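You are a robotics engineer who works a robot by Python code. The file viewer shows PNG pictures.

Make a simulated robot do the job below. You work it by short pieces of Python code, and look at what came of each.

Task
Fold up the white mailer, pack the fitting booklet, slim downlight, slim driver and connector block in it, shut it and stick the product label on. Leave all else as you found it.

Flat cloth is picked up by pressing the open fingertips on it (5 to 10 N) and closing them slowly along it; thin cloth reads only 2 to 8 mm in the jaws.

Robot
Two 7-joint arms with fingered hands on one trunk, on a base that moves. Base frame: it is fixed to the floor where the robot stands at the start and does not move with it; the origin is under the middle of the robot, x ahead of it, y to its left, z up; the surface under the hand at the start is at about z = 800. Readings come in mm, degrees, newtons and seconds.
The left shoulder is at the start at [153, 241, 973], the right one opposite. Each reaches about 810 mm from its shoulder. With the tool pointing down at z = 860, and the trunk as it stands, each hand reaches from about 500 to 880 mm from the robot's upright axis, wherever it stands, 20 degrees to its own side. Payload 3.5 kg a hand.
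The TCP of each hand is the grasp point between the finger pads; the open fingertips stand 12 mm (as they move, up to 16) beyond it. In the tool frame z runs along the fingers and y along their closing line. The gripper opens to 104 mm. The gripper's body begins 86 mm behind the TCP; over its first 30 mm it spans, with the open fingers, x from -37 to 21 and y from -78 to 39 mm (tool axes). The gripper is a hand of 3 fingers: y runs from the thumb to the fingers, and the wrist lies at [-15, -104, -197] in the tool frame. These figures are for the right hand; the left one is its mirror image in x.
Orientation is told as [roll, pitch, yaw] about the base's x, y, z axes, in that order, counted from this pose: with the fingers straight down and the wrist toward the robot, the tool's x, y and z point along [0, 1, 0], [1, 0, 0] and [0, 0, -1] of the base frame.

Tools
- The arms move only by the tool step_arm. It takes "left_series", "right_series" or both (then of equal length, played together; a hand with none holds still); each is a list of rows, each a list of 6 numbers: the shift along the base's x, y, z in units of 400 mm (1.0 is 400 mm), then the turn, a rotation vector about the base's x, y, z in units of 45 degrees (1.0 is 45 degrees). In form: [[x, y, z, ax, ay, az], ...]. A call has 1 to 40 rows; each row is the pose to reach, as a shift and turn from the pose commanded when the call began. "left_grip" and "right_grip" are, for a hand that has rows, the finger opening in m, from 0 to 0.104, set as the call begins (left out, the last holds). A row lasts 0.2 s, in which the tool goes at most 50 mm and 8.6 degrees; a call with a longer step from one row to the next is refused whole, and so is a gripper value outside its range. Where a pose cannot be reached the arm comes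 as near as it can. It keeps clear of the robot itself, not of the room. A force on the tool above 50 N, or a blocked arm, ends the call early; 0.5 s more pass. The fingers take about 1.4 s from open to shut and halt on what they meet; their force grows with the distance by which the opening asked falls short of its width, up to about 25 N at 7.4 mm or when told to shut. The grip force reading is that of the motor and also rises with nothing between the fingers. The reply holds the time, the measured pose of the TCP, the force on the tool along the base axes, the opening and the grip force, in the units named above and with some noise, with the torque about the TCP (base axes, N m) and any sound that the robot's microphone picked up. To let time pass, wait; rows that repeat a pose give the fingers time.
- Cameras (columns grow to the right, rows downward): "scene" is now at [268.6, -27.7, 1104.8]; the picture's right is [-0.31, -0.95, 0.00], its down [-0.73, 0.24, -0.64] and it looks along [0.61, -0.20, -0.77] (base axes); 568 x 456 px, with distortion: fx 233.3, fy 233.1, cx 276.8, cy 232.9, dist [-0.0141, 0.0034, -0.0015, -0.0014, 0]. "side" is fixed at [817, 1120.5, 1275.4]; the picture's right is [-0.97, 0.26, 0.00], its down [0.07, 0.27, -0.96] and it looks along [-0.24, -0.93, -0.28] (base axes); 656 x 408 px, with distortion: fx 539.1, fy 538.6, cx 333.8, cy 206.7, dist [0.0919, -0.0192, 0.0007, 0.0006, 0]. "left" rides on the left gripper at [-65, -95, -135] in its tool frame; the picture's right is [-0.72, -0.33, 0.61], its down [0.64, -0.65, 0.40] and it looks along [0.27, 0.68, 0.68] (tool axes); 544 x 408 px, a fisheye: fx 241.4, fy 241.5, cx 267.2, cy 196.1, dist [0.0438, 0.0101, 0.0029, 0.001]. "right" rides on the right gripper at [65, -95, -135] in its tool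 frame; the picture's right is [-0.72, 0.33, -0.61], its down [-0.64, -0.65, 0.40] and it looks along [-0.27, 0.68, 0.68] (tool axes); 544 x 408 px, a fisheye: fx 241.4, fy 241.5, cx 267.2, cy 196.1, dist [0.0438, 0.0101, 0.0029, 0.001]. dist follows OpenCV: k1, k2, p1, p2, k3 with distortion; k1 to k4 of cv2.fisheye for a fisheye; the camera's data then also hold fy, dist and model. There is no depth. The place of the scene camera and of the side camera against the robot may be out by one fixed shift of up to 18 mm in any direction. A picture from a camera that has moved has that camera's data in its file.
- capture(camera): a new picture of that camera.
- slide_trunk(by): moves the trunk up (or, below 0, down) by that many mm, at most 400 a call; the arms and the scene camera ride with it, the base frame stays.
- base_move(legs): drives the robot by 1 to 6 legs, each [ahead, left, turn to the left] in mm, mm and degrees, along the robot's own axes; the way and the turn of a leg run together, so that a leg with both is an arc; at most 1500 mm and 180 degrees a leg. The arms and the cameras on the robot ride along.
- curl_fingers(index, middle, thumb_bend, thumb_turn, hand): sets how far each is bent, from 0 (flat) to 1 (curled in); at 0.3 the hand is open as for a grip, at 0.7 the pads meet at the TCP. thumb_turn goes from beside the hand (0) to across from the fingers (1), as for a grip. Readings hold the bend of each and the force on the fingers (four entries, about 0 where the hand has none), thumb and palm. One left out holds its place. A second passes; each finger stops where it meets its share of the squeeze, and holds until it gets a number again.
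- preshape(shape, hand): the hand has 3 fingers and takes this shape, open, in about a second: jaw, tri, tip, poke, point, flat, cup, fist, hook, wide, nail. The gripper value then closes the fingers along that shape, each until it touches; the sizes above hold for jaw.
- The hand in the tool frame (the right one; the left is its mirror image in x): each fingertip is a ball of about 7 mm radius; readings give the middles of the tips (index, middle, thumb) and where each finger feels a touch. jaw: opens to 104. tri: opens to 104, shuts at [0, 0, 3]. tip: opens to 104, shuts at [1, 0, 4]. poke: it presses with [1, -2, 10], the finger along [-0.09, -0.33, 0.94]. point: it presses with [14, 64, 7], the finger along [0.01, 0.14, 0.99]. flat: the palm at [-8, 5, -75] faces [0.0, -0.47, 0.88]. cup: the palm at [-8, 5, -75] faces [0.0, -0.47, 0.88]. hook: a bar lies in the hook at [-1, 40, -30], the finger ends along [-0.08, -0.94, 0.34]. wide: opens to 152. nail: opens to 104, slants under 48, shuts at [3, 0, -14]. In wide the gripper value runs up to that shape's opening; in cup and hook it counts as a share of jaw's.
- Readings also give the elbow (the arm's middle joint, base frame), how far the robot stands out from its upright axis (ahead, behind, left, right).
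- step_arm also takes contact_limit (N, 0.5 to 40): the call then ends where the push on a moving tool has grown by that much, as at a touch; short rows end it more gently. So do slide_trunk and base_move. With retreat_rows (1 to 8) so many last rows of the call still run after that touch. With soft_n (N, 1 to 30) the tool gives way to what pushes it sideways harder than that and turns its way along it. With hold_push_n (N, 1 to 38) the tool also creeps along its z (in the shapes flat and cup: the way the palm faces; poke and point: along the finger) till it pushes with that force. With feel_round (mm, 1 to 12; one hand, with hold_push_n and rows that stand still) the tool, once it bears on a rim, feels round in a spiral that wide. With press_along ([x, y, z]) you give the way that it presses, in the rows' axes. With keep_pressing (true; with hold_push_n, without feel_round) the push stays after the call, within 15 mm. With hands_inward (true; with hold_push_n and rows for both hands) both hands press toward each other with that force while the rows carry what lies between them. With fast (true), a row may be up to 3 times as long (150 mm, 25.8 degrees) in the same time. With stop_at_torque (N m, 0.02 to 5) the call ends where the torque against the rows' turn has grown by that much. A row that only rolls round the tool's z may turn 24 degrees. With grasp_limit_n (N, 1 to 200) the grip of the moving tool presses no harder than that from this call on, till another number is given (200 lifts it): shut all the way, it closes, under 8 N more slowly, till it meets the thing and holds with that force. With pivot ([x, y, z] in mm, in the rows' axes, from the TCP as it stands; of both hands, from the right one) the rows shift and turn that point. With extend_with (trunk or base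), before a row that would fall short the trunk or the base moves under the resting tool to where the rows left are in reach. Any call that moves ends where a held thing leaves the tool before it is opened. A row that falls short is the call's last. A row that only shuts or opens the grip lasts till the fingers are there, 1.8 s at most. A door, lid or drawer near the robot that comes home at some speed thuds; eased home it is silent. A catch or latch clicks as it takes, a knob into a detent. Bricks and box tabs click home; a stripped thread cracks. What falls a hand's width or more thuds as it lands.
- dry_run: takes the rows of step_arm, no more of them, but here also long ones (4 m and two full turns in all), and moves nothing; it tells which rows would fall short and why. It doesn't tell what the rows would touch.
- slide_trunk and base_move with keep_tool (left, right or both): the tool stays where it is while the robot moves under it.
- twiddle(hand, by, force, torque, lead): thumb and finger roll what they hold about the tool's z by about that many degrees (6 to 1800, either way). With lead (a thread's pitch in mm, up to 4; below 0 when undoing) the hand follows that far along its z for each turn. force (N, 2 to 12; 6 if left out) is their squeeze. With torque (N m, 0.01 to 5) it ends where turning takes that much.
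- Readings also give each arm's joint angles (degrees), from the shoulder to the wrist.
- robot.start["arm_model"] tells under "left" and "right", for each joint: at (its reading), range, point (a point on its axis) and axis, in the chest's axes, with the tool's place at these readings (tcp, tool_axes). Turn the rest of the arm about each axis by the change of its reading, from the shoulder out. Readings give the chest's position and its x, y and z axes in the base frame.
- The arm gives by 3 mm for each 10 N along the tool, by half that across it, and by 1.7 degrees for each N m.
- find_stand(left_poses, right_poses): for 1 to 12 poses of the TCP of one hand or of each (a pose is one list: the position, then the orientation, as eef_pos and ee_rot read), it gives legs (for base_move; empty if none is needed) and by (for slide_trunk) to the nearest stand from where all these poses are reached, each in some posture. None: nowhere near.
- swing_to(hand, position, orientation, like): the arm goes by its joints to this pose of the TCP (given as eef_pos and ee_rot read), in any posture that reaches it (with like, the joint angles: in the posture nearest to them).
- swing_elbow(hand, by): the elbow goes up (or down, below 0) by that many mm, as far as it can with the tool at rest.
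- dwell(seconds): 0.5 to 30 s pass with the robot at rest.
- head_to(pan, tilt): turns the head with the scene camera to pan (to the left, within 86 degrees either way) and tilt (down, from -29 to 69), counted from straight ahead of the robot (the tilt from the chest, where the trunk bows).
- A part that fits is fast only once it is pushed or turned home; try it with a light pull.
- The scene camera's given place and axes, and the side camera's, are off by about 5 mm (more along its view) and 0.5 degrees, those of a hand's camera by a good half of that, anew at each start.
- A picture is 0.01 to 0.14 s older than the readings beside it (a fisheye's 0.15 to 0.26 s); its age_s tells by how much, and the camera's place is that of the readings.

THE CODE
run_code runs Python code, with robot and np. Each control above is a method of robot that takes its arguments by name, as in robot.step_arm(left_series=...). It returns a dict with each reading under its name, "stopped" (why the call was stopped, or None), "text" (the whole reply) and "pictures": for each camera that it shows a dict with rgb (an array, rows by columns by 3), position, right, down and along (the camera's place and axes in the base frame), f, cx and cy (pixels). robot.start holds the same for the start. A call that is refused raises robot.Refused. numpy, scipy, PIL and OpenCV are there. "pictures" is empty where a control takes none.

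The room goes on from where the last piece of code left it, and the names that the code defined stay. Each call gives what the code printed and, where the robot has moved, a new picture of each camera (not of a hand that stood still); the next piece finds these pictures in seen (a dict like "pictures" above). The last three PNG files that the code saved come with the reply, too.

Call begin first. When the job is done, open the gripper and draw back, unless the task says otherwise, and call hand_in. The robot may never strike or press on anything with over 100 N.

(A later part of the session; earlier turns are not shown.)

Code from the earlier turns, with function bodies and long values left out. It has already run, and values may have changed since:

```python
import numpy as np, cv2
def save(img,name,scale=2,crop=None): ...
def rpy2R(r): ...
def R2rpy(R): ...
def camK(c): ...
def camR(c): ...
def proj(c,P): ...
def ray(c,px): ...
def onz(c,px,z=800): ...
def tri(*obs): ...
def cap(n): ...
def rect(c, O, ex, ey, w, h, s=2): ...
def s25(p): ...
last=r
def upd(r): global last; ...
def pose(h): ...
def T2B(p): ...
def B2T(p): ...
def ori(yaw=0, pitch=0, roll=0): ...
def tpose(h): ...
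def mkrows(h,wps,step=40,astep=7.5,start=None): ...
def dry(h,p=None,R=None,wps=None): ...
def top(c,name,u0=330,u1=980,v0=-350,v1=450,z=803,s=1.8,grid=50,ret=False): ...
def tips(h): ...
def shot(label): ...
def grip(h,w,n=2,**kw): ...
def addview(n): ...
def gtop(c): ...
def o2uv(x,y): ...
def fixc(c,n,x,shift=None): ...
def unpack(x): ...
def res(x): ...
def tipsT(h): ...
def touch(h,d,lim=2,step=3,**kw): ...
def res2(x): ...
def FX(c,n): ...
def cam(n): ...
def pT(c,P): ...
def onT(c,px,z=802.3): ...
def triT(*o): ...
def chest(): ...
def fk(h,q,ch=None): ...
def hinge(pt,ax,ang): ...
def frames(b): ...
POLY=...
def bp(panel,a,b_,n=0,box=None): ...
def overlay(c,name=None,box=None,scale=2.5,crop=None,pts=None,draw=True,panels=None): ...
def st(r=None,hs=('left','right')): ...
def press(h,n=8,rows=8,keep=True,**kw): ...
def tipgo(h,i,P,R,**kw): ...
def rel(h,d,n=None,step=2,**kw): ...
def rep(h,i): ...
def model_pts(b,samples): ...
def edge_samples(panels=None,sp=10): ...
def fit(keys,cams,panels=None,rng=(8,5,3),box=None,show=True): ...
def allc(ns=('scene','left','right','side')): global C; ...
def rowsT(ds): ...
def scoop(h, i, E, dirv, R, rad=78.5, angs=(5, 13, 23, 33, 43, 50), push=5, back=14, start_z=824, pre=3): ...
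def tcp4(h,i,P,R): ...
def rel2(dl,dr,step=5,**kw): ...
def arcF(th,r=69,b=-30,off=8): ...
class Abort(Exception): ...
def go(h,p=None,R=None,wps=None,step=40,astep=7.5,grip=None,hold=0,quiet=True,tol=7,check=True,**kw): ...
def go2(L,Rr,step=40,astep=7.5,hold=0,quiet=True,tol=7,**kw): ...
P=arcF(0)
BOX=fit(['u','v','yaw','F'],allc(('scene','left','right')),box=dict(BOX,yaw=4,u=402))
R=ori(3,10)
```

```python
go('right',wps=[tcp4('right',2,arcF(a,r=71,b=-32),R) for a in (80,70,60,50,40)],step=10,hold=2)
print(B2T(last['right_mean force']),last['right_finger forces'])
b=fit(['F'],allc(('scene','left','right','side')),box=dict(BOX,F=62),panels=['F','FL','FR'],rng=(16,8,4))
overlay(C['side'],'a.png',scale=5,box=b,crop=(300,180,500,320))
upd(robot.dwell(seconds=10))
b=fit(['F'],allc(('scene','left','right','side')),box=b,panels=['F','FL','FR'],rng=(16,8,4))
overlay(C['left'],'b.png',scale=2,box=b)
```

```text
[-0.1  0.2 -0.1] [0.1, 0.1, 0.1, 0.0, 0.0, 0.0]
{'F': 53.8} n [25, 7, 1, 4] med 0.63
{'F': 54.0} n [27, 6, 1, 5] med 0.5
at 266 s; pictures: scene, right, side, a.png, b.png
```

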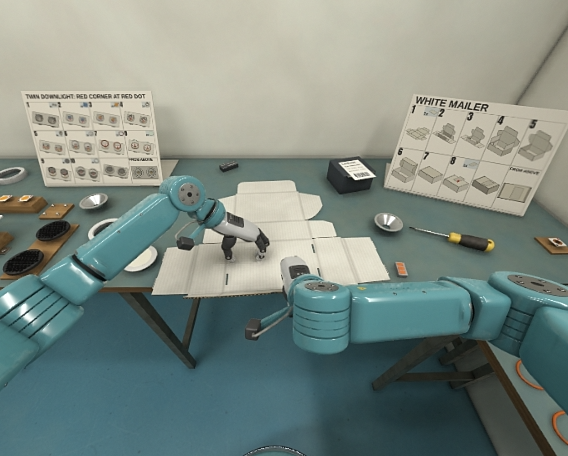

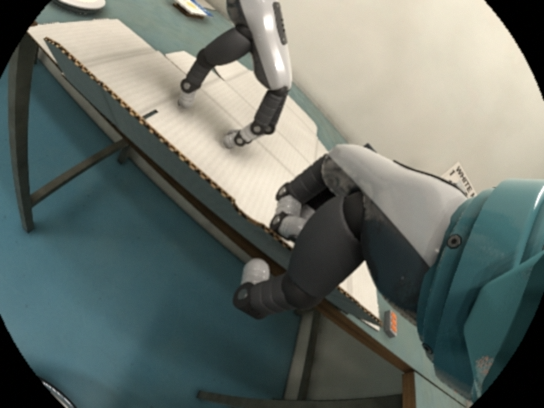

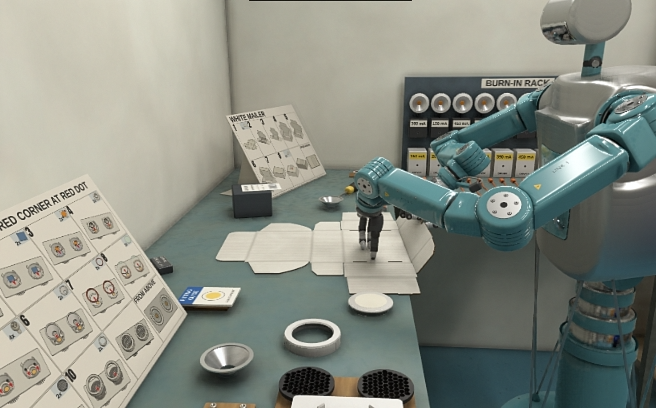

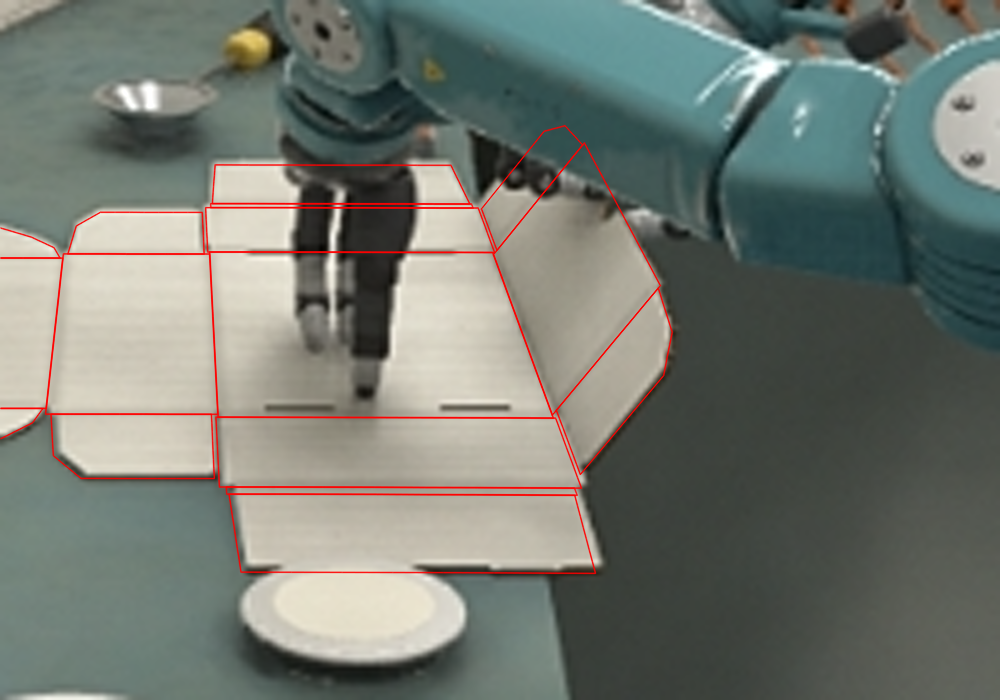

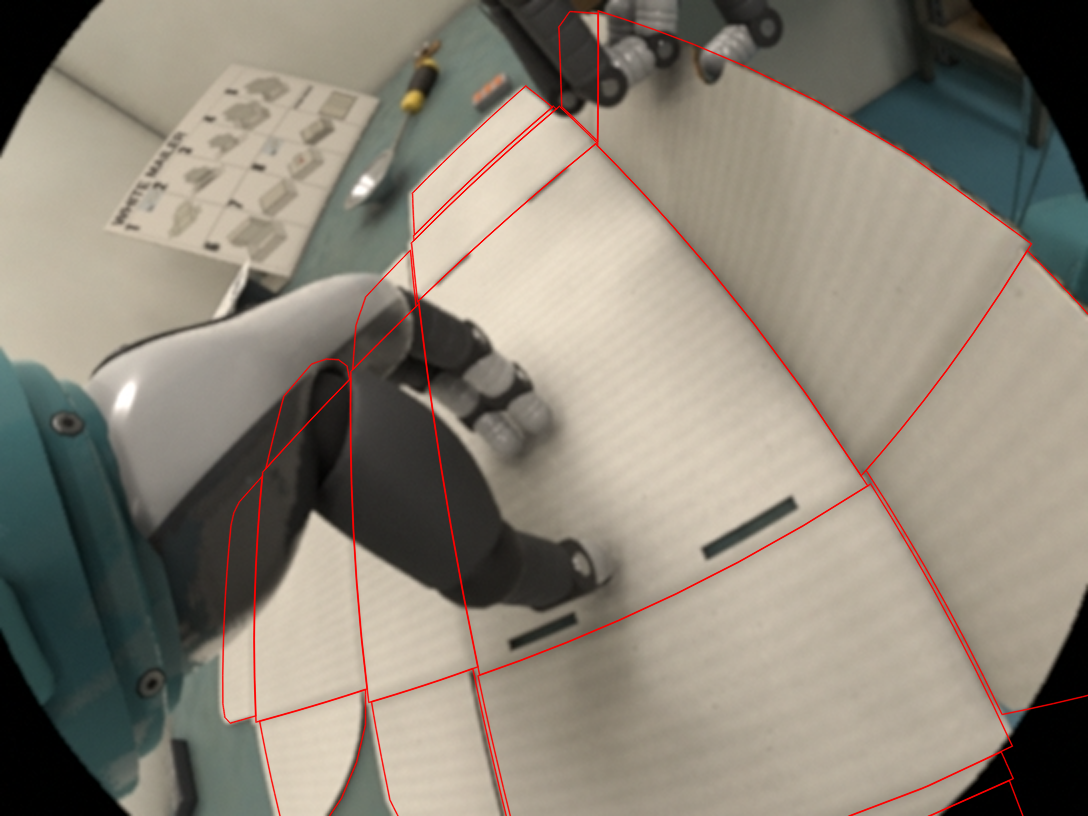

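```python
BOX['F']=54
rel('left',[0,0,15],step=8)
go('left',[440,105,822],ori(-80,-1),step=15)
press('left',14)
R=ori(3,10)
go('right',wps=[tcp4('right',2,arcF(a,r=71,b=-32),R) for a in (50,60,70,80,90)],step=10,hold=4); print(B2T(last['right_mean force']),last['right_finger forces'])
for a,pt in ((102,5),(114,0),(126,-5)):
    go('right',wps=[tcp4('right',2,arcF(a,r=71,b=-32,off=9),ori(3,pt))],step=6,hold=4); print(a,B2T(last['right_mean force']),last['right_finger forces'])
b=fit(['F'],allc(('scene','left','right','side')),box=dict(BOX,F=123),panels=['F','FL','FR'])
overlay(C['side'],'a.png',scale=5,box=b,crop=(300,180,500,320))
go('right',wps=[tcp4('right',2,arcF(a,r=71,b=-32),ori(3,pt)) for a,pt in ((115,0),(105,5),(95,10),(85,10),(70,10))],step=10,hold=2)
allc()
overlay(C['side'],'b.png',scale=5,box=dict(BOX,F=85),crop=(300,180,500,320))
overlay(C['left'],'c.png',scale=2,box=dict(BOX,F=85))
```

```text
L [439.1 104.5 815.5] z [0.0, 0.0, -1.0] y [0.17, -0.99, -0.0] F [-2.1  1.5 13.4] w 49.2 ff [8.7, 4.4, 0.1, 0.1, 0.0, 0.1] elb [191, 339, 990] q [69, 17, -50, 63, 77, -74, -50]
[-2.3  0.  -1.3] [0.0, 0.1, 0.0, 0.1, 2.4, 0.1]
102 [-2.7 -0.4 -0.8] [0.1, 0.0, 0.1, 0.1, 2.6, 0.0]
114 [-2.6 -0.3  1.9] [0.0, 0.0, 0.1, 0.0, 3.2, 0.0]
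126 [-3.5  0.6  1.6] [0.0, 0.1, 0.0, 0.0, 3.7, 0.1]
{'F': 118.3} n [22, 9, 24, 6] med 1.0
at 280 s; pictures: scene, right, left, side, a.png, b.png, c.png
```

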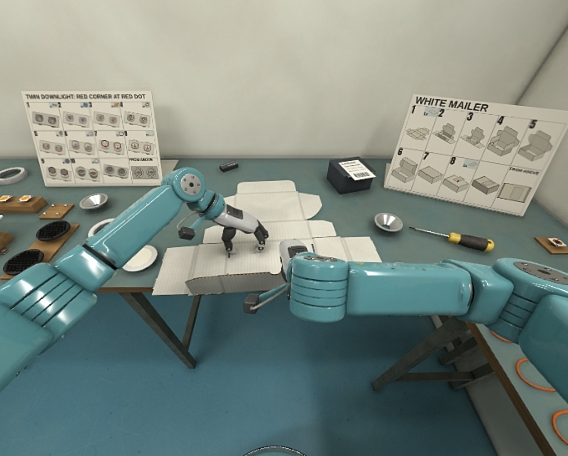

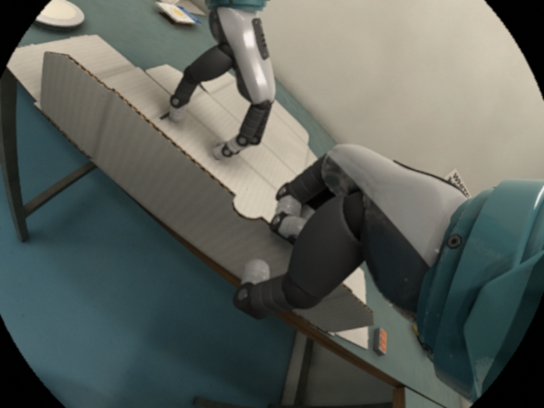

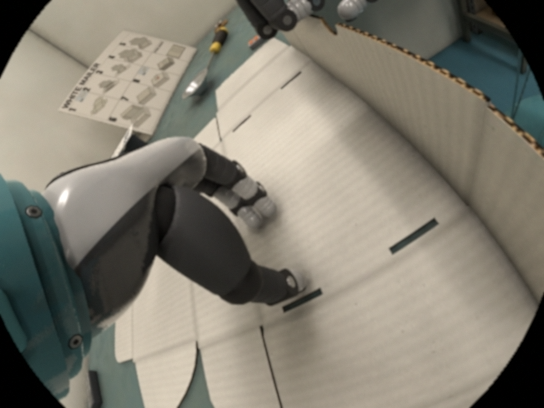

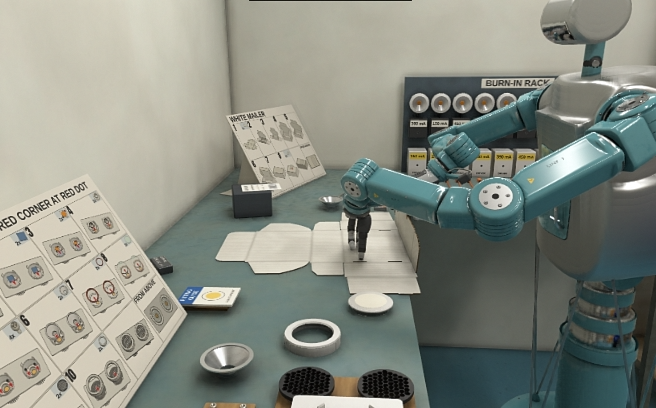

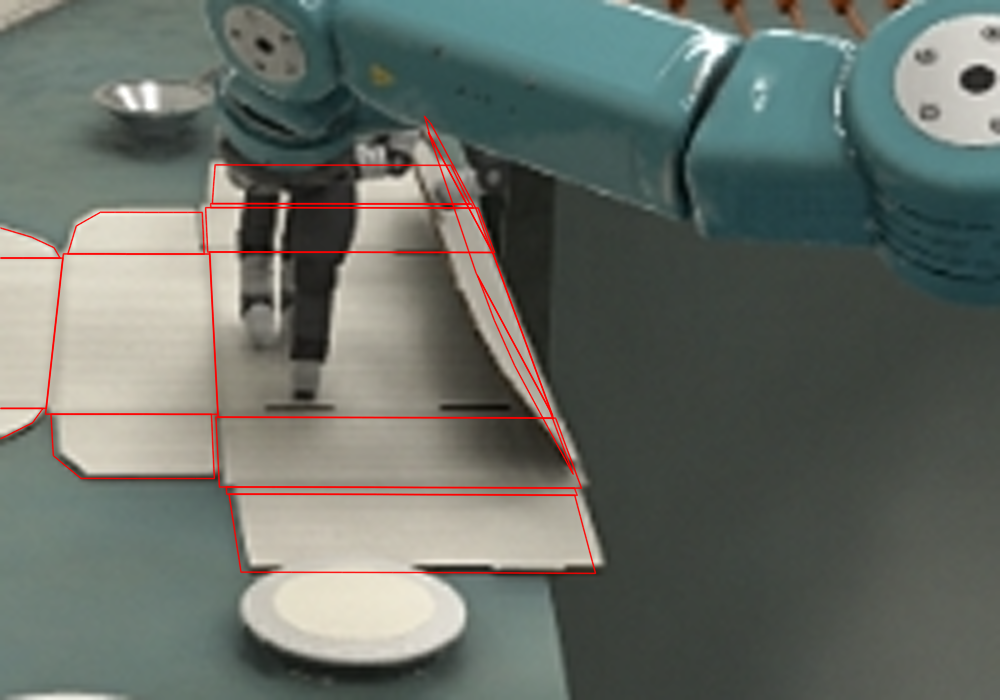

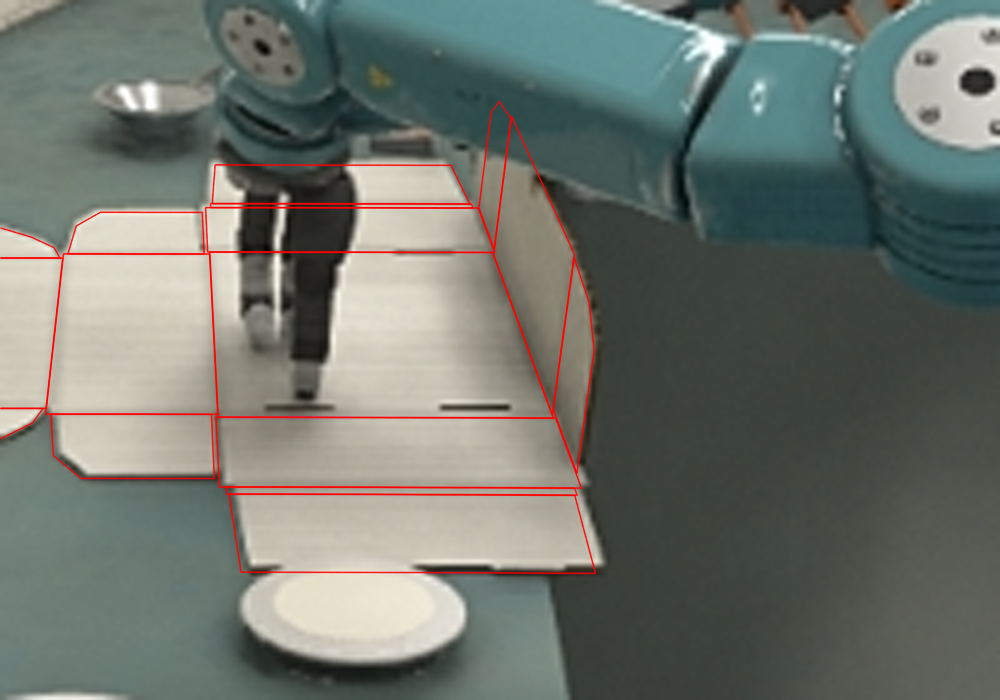

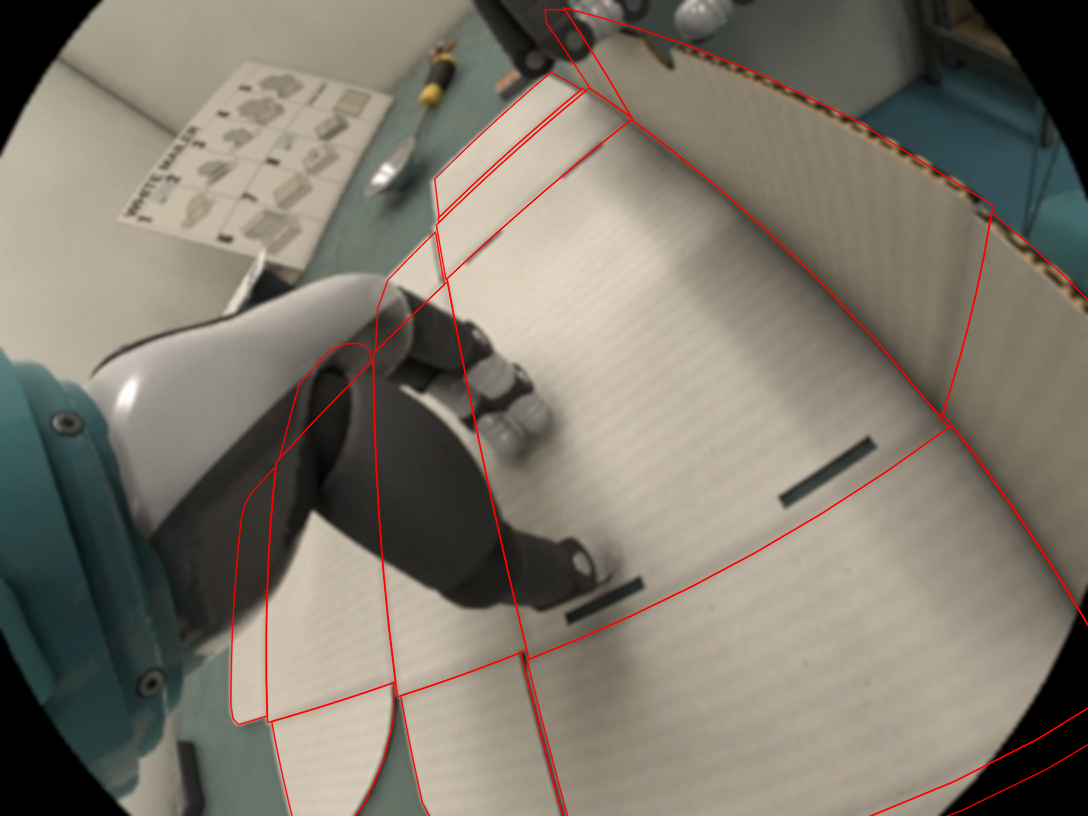

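```python
BOX['F']=85
p,R=tpose('right'); go('right',wps=[(p+[-8,0,10],R),(p+[20,0,80],R)])
rel('left',[0,0,60],step=20)
go('left',[470,290,920],ori(-45,10))
upd(robot.preshape(shape='jaw',hand='right')); upd(robot.preshape(shape='flat',hand='left'))
BOX=fit(['u','v','yaw'],allc(('scene','left','right')),panels=[k for k in POLY if k not in('F','FL','FR')])
G=bp('F',-77-55,-5); print(G)
R=ori(BOX['yaw'],0)
go('right',G+[0,0,70],R,grip=45,hold=3)
go('right',G+[0,0,3],R,step=20)
r=grip('right',0,n=3,grasp_limit_n=15); st(r,('right',))
print(tips('left'))
print(dry('left',wps=[tcp4('left',(0,1),[600,240,850],ori(-45,10)),tcp4('left',(0,1),[628,185,815],ori(-45,10))])['text'])
```

```text
{'u': 405.7, 'v': 35.0, 'yaw': 4.3} n [109, 103, 105] med 0.49
[324.5  23.8 856.1]
R [323.7  22.8 860.8] z [0.0, 0.0, -1.0] y [1.0, 0.08, 0.0] F [ 0.1  0.6 -0.5] w 0.0 ff [13.1, 2.3, 0.0, 0.0, 15.3, 0.1] elb [199, -272, 1008] q [75, 18, -78, 114, 31, -98, 80]
[[-11.2  96.1 -25.4]
 [ 10.7 106.2 -18.7]
 [-41.1  56.8 -46.4]]
every row is in reach
left fingertips at the last pose, as now bent (base frame): [[641.0, -17.0, 817.0], [666.0, -16.0, 813.0], [595.0, 7.0, 832.0]]
at 293 s; pictures: scene, right, left, side
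```

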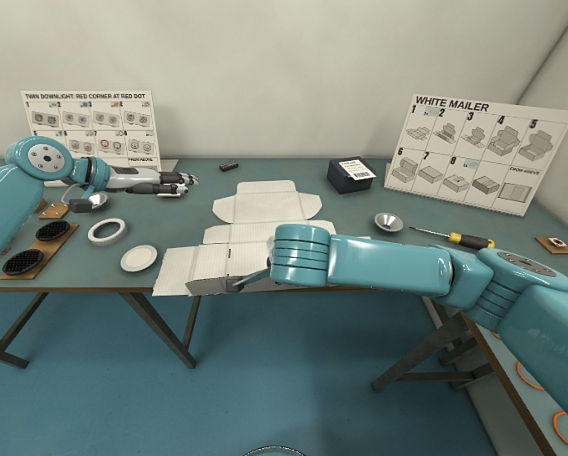

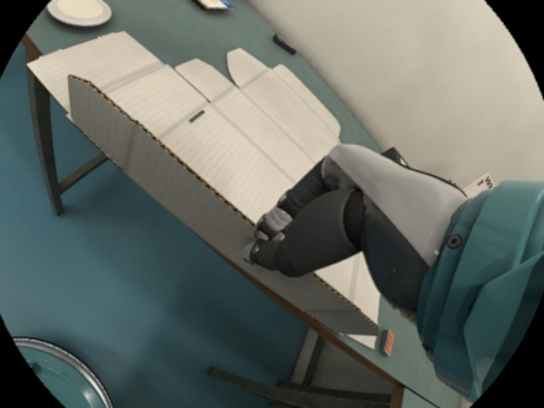

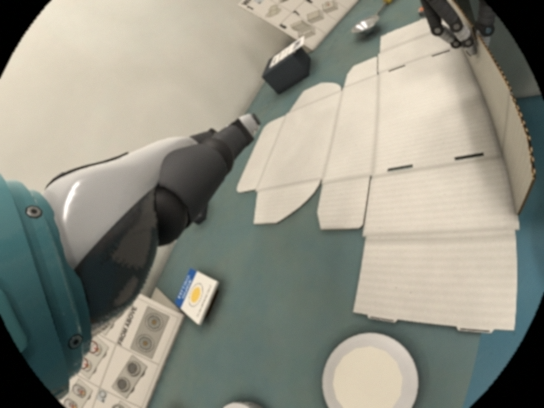

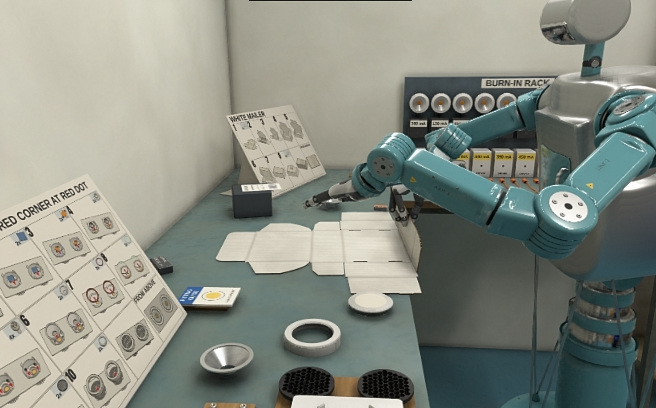

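```python
p,R=tpose('right')
go('right',p+[-24,3,0],ori(-0.5,0),step=4,astep=1,quiet=False)
BOX=fit(['u','v','yaw'],allc(('scene','left','right')),panels=[k for k in POLY if k not in('F','FL','FR')],box=dict(BOX,u=382,v=33,yaw=0.5))
overlay(C['left'],'a.png',scale=2)
```

```text
R [298.7  26.2 858.3] z [-0.0, -0.0, -1.0] y [1.0, -0.01, 0.0] F [ 1.6 -0.3  1.9] w 0.0 ff [11.6, 6.4, 0.1, 0.0, 16.4, 0.1] elb [199, -263, 996] q [74, 16, -79, 118, 29, -106, 86]
{'u': 390.4, 'v': 55.7, 'yaw': -3.3} n [54, 51, 47] med 1.24
at 295 s; pictures: scene, right, side, a.png
```

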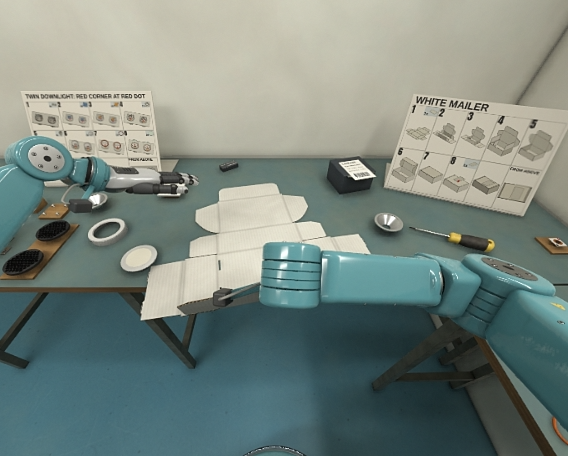

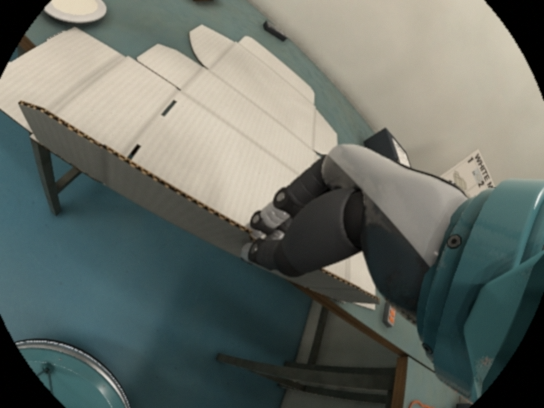

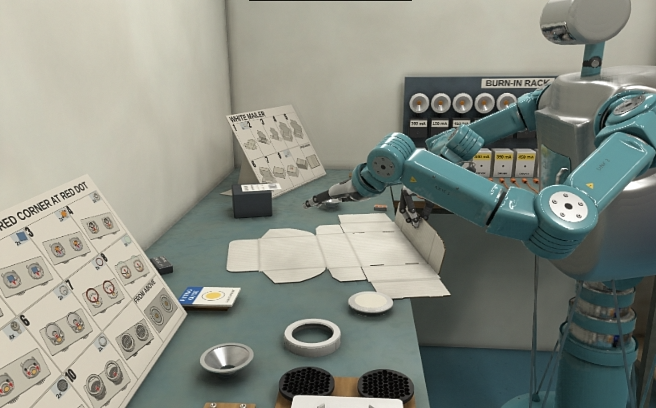

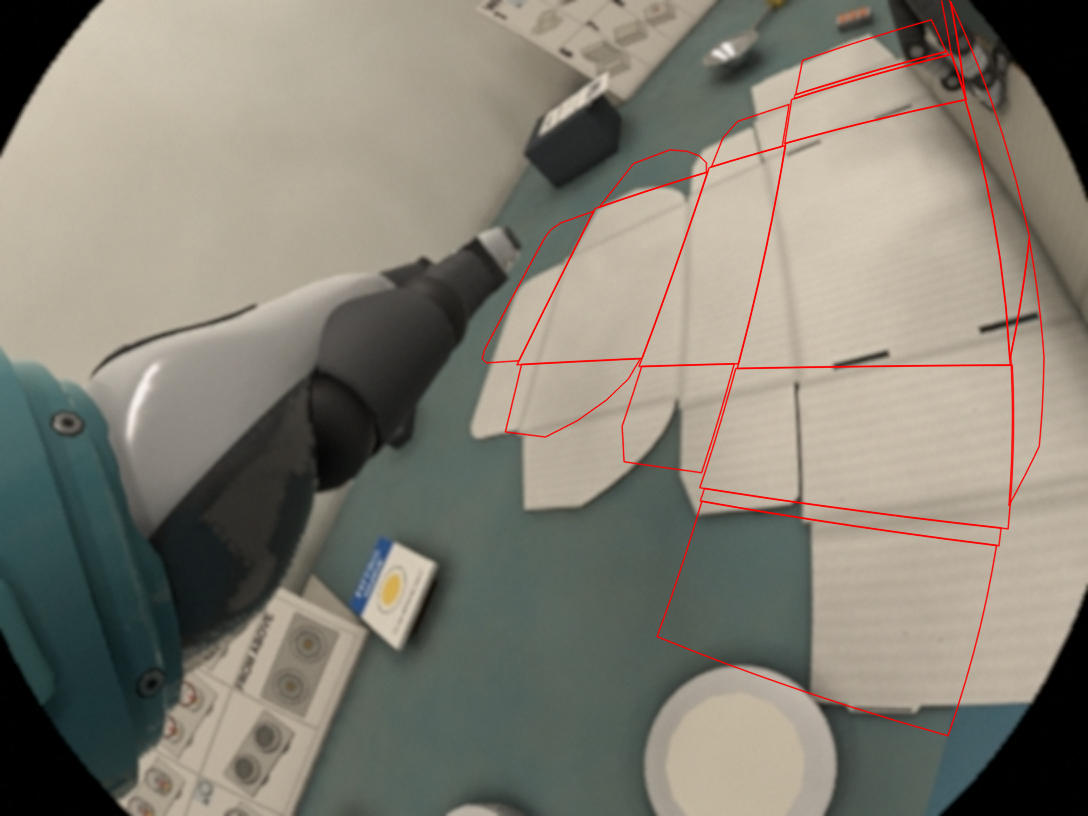

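```python
NF=[k for k in POLY if k not in('F','FL','FR')]
BOX=fit(['u','v','yaw'],list(C.values()),panels=NF,box=dict(BOX,u=378,v=48,yaw=11),rng=(12,8,5,3))
overlay(C['left'],'a.png',scale=2); overlay(C['right'],'b.png',scale=2,pts=tipsT('right'))
print(tips('right'),last['right_touch'])
top(C['scene'],'c.png',u0=200,u1=800,v0=-350,v1=450,s=1.5)
```

```text
{'u': 381.1, 'v': 51.2, 'yaw': 11.6} n [131, 112, 87] med 0.42
[[  7.6   1.5   3.8]
 [ -9.7   7.3   3.2]
 [  0.7 -10.6   3.4]] [[8.0, -3.3, 5.0], [-12.2, 1.1, 5.1], [1.0, -5.2, 2.5]]
at 295 s; pictures: a.png, b.png, c.png
```

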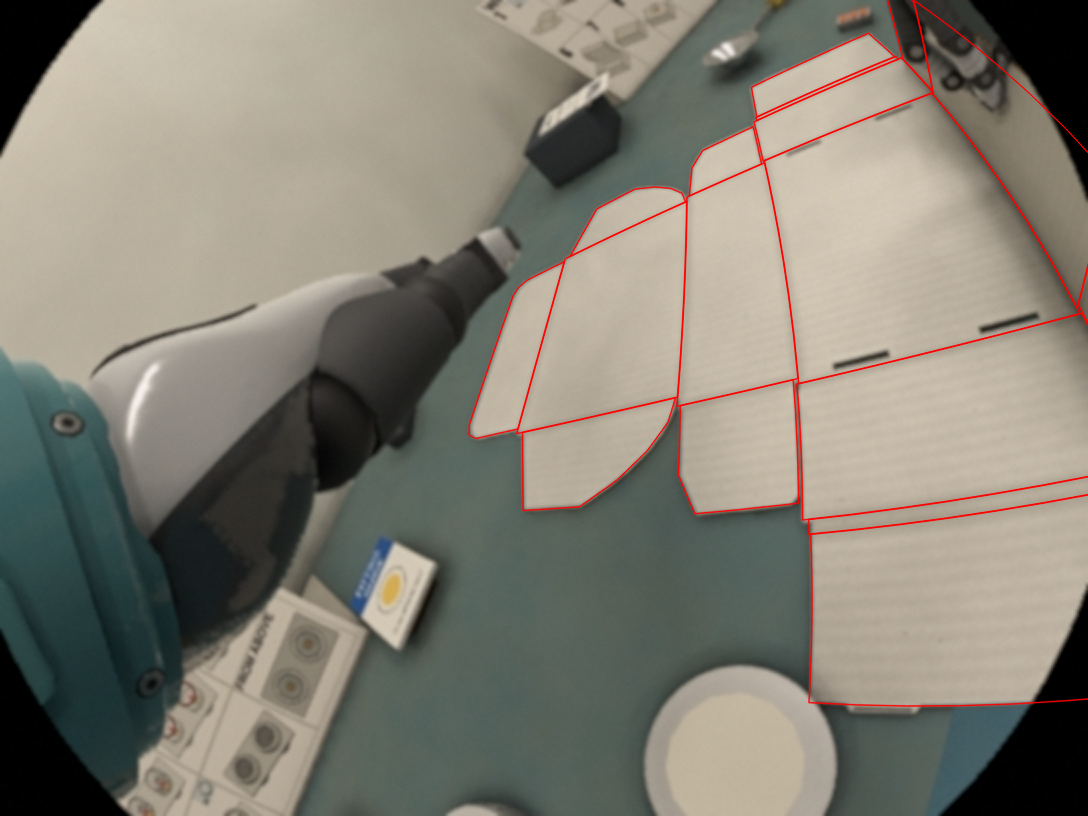

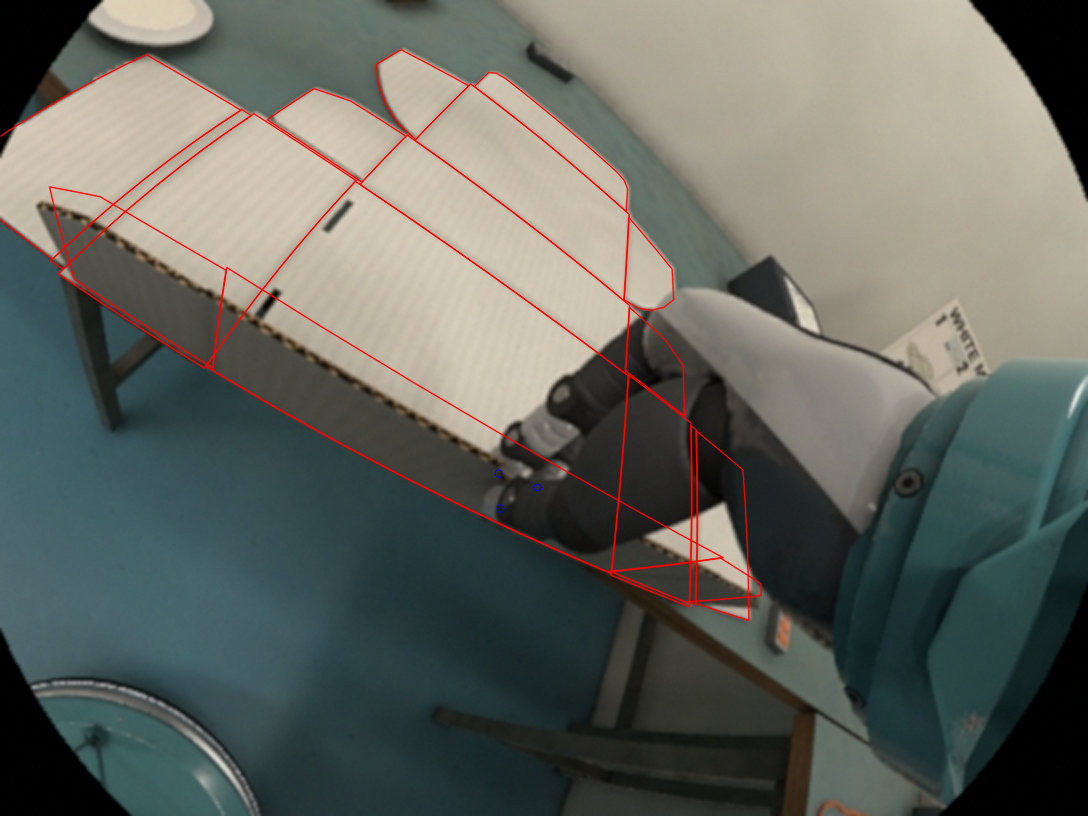

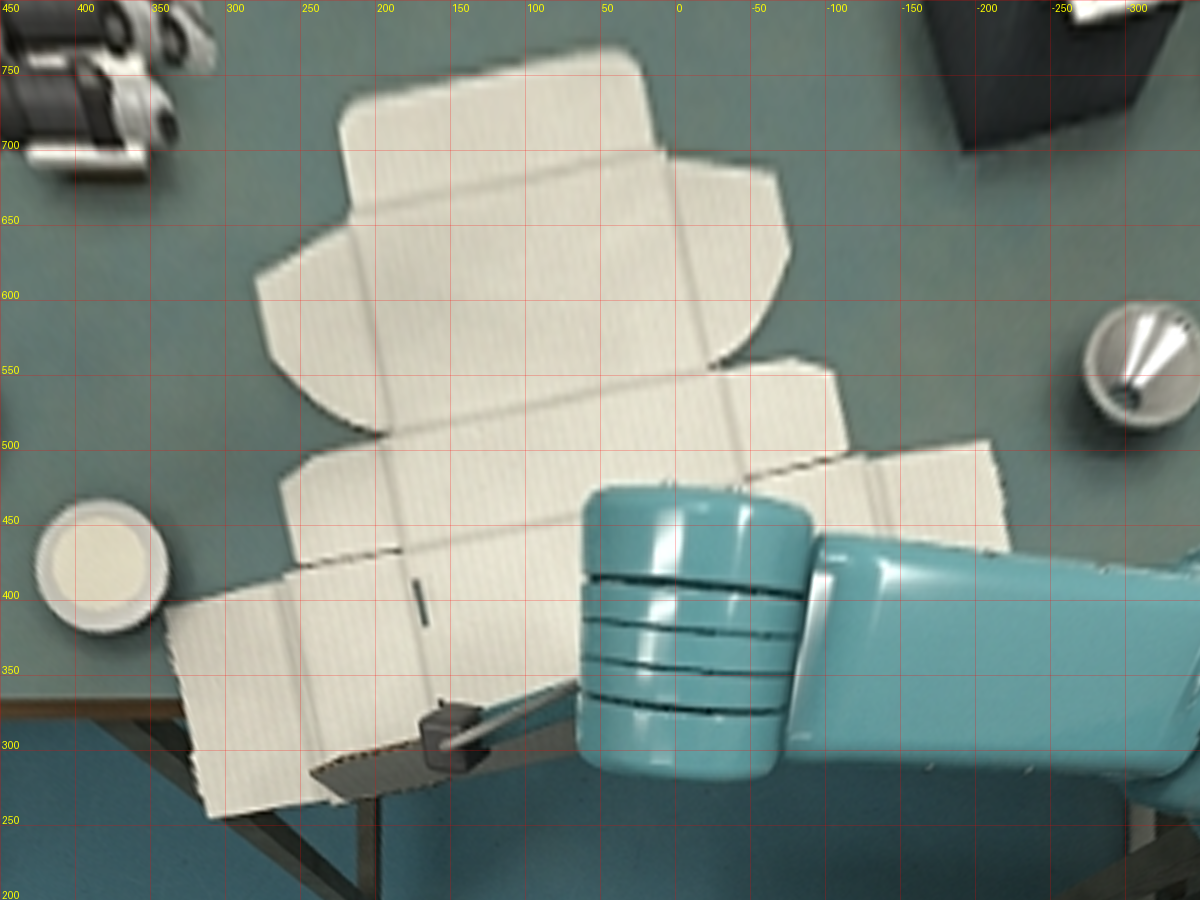

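```python
p,R=tpose('right')
go('right',p+[4,0,1],ori(-12.5,0),step=4,astep=1.2,quiet=False)
BOX=fit(['u','v','yaw'],allc(('scene','left','right')),panels=NF,box=dict(BOX,u=385,v=33,yaw=1),rng=(12,8,5,3))
overlay(C['left'],'a.png',scale=2)
```

```text
R [299.8  26.6 860.2] z [0.0, 0.0, -1.0] y [0.98, -0.21, 0.0] F [-0.9  0.3  4.3] w 0.0 ff [7.7, 9.8, 0.0, 0.0, 17.3, 0.0] elb [207, -246, 1016] q [78, 12, -83, 114, 33, -110, 100]
{'u': 379.0, 'v': 41.3, 'yaw': 6.4} n [123, 109, 87] med 0.5
at 297 s; pictures: scene, right, side, a.png
```

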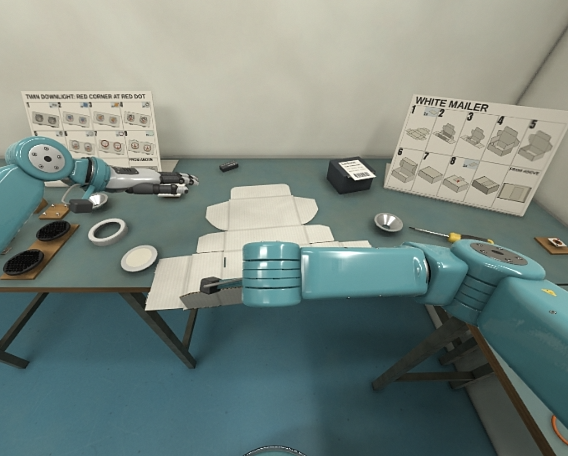

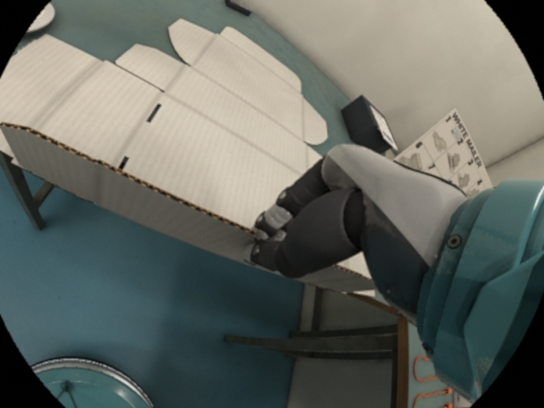

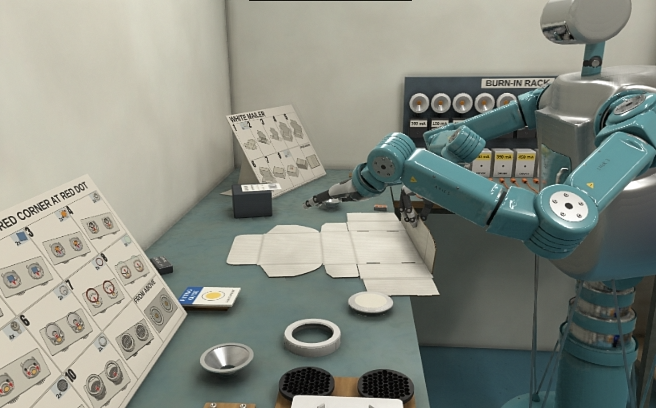

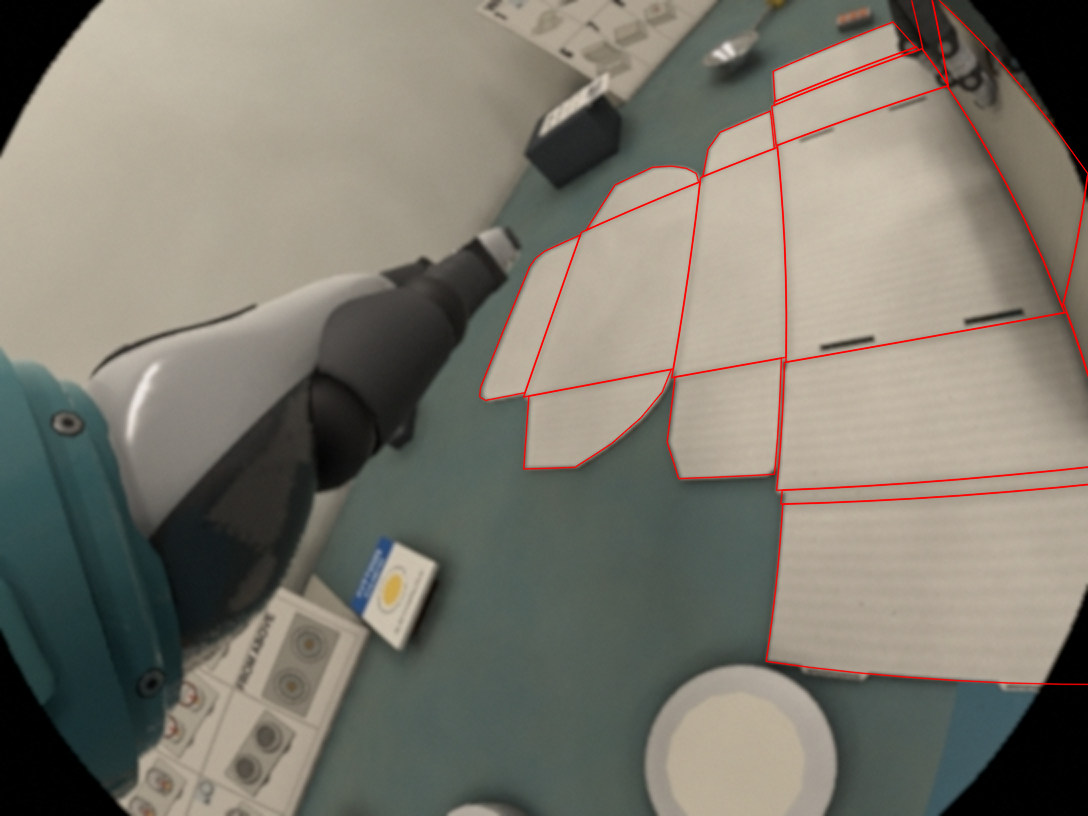

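```python
rel('right',[0,0,2]); print(B2T(last['right_ft_force']))
p,R=tpose('right')
go('right',p+[4,-4,0],ori(-18,0),step=4,astep=1.2,quiet=False)
BOX=fit(['u','v','yaw'],allc(('scene','left','right')),panels=NF,box=dict(BOX,u=383,v=28,yaw=1),rng=(12,8,5,3))
overlay(C['left'],'a.png',scale=2)
```

```text
[0.5 0.1 0.5]
R [307.1  22.4 861.2] z [0.0, 0.0, -1.0] y [0.95, -0.31, 0.0] F [ 0.6 -1.   0.3] w 0.0 ff [8.1, 8.1, 0.1, 0.0, 16.1, 0.1] elb [226, -241, 1060] q [88, 11, -92, 112, 42, -108, 113]
{'u': 384.0, 'v': 25.2, 'yaw': -3.5} n [126, 102, 80] med 0.5
at 299 s; pictures: scene, right, side, a.png
```

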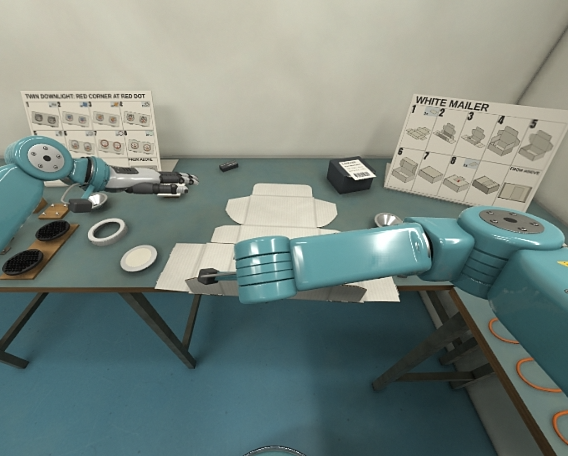

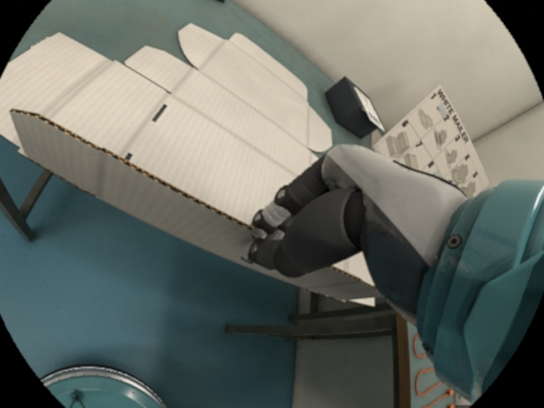

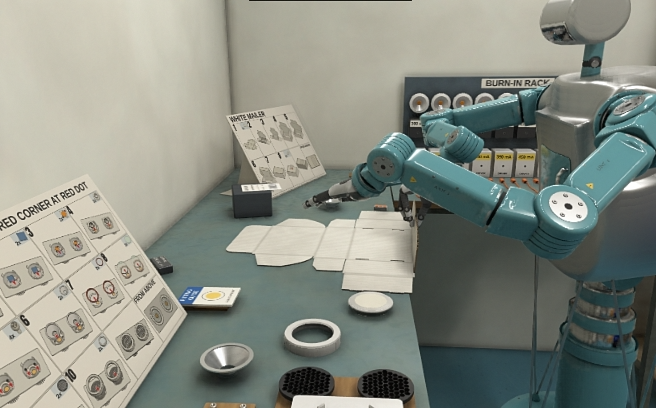

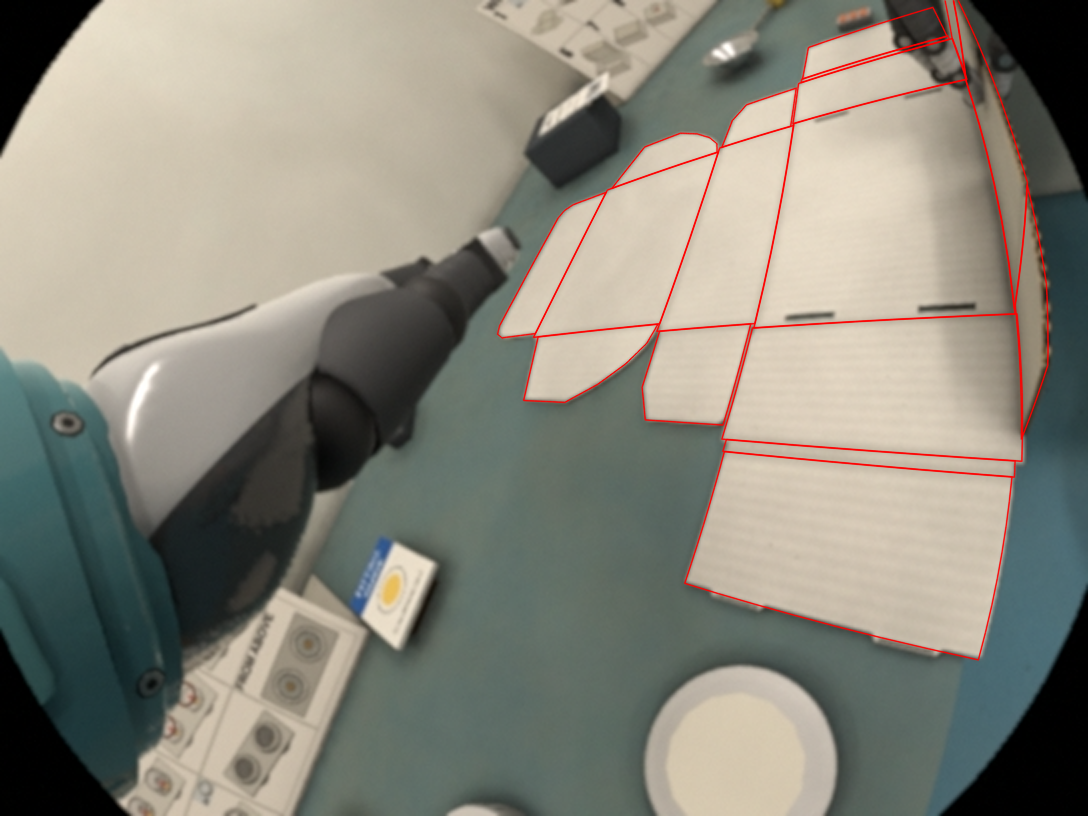

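```python
p,R=tpose('right')
go('right',p+[0,2,0],ori(-14.5,0),step=4,astep=1.2,quiet=False)
BOX=fit(['u','v','yaw'],allc(('scene','left','right')),panels=NF,box=dict(BOX,v=31,yaw=0),rng=(12,8,5,3))
def frames(b):
    W=hinge([0,0,0],[0,0,1],b['yaw']); W[:3,3]=[b['u'],b['v'],801.3+b.get('dz',0)]
    W=hinge([333,0,800],[0,-1,0],b.get('tilt',0))@W
    f={'base':W}
    f['F']=W@hinge([-77,0,0],[0,1,0],b['F']); f['B']=W@hinge([77,0,0],[0,-1,0],b['B'])
    f['lid']=f['B']@hinge([156.5,0,0],[0,-1,0],b['lid']); f['tuck']=f['lid']@hinge([306,0,0],[0,-1,0],b['tuck'])
    for s,n in((1,'L'),(-1,'R')):
        f['F'+n]=f['F']@hinge([0,s*114.5,0],[s,0,0],b['F'+n]); f['B'+n]=f['B']@hinge([0,s*114.5,0],[s,0,0],b['B'+n])
        f['D'+n]=f['lid']@hinge([0,s*107.5,0],[s,0,0],b['D'+n])
        f[n]=W@hinge([0,s*118,0],[s,0,0],b[n]); f[n+'2']=f[n]@hinge([0,s*197,0],[s,0,0],b[n+'2']); f[n+'3']=f[n+'2']@hinge([0,s*204.5,0],[s,0,0],b[n+'3'])
    return f
BOX['tilt']=0
def rotabout(h,pt,ax,ang,extra=(0,0,0),n=4,**kw):
    p,R=tpose(h); w=[]
    for i in range(1,n+1):
        M=hinge(pt,ax,ang*i/n); w.append((M[:3,:3]@p+M[:3,3]+np.array(extra)*i/n,M[:3,:3]@R))
    return go(h,wps=w,**kw)
rotabout('right',[333,0,800],[0,-1,0],8,extra=(0,0,-3),n=6,quiet=False,hold=2)
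allc()
b=fit(['tilt','u','v','yaw'],list(C.values()),panels=NF,box=dict(BOX,tilt=4),rng=(12,8,5,3))
overlay(C['side'],'a.png',scale=5,box=b,crop=(200,180,500,320))
```

```text
R [305.9  24.5 861.2] z [0.0, 0.0, -1.0] y [0.97, -0.25, 0.0] F [-0.6 -0.5  0.8] w 0.0 ff [9.3, 6.0, 0.0, 0.0, 15.3, 0.1] elb [226, -242, 1080] q [92, 12, -95, 113, 45, -103, 113]
{'u': 383.4, 'v': 26.0, 'yaw': -5.2} n [122, 105, 80] med 0.48
R [296.6  24.3 856.5] z [0.14, 0.01, -0.99] y [0.96, -0.25, 0.13] F [-0.9 -1.   4.8] w 0.0 ff [9.7, 6.9, 0.1, 0.0, 16.7, 0.0] elb [225, -239, 1071] q [91, 11, -100, 118, 36, -106, 119]
{'tilt': 3.7, 'u': 382.8, 'v': 24.7, 'yaw': -5.4} n [117, 54, 58, 67] med 0.5
at 302 s; pictures: scene, right, side, a.png
```

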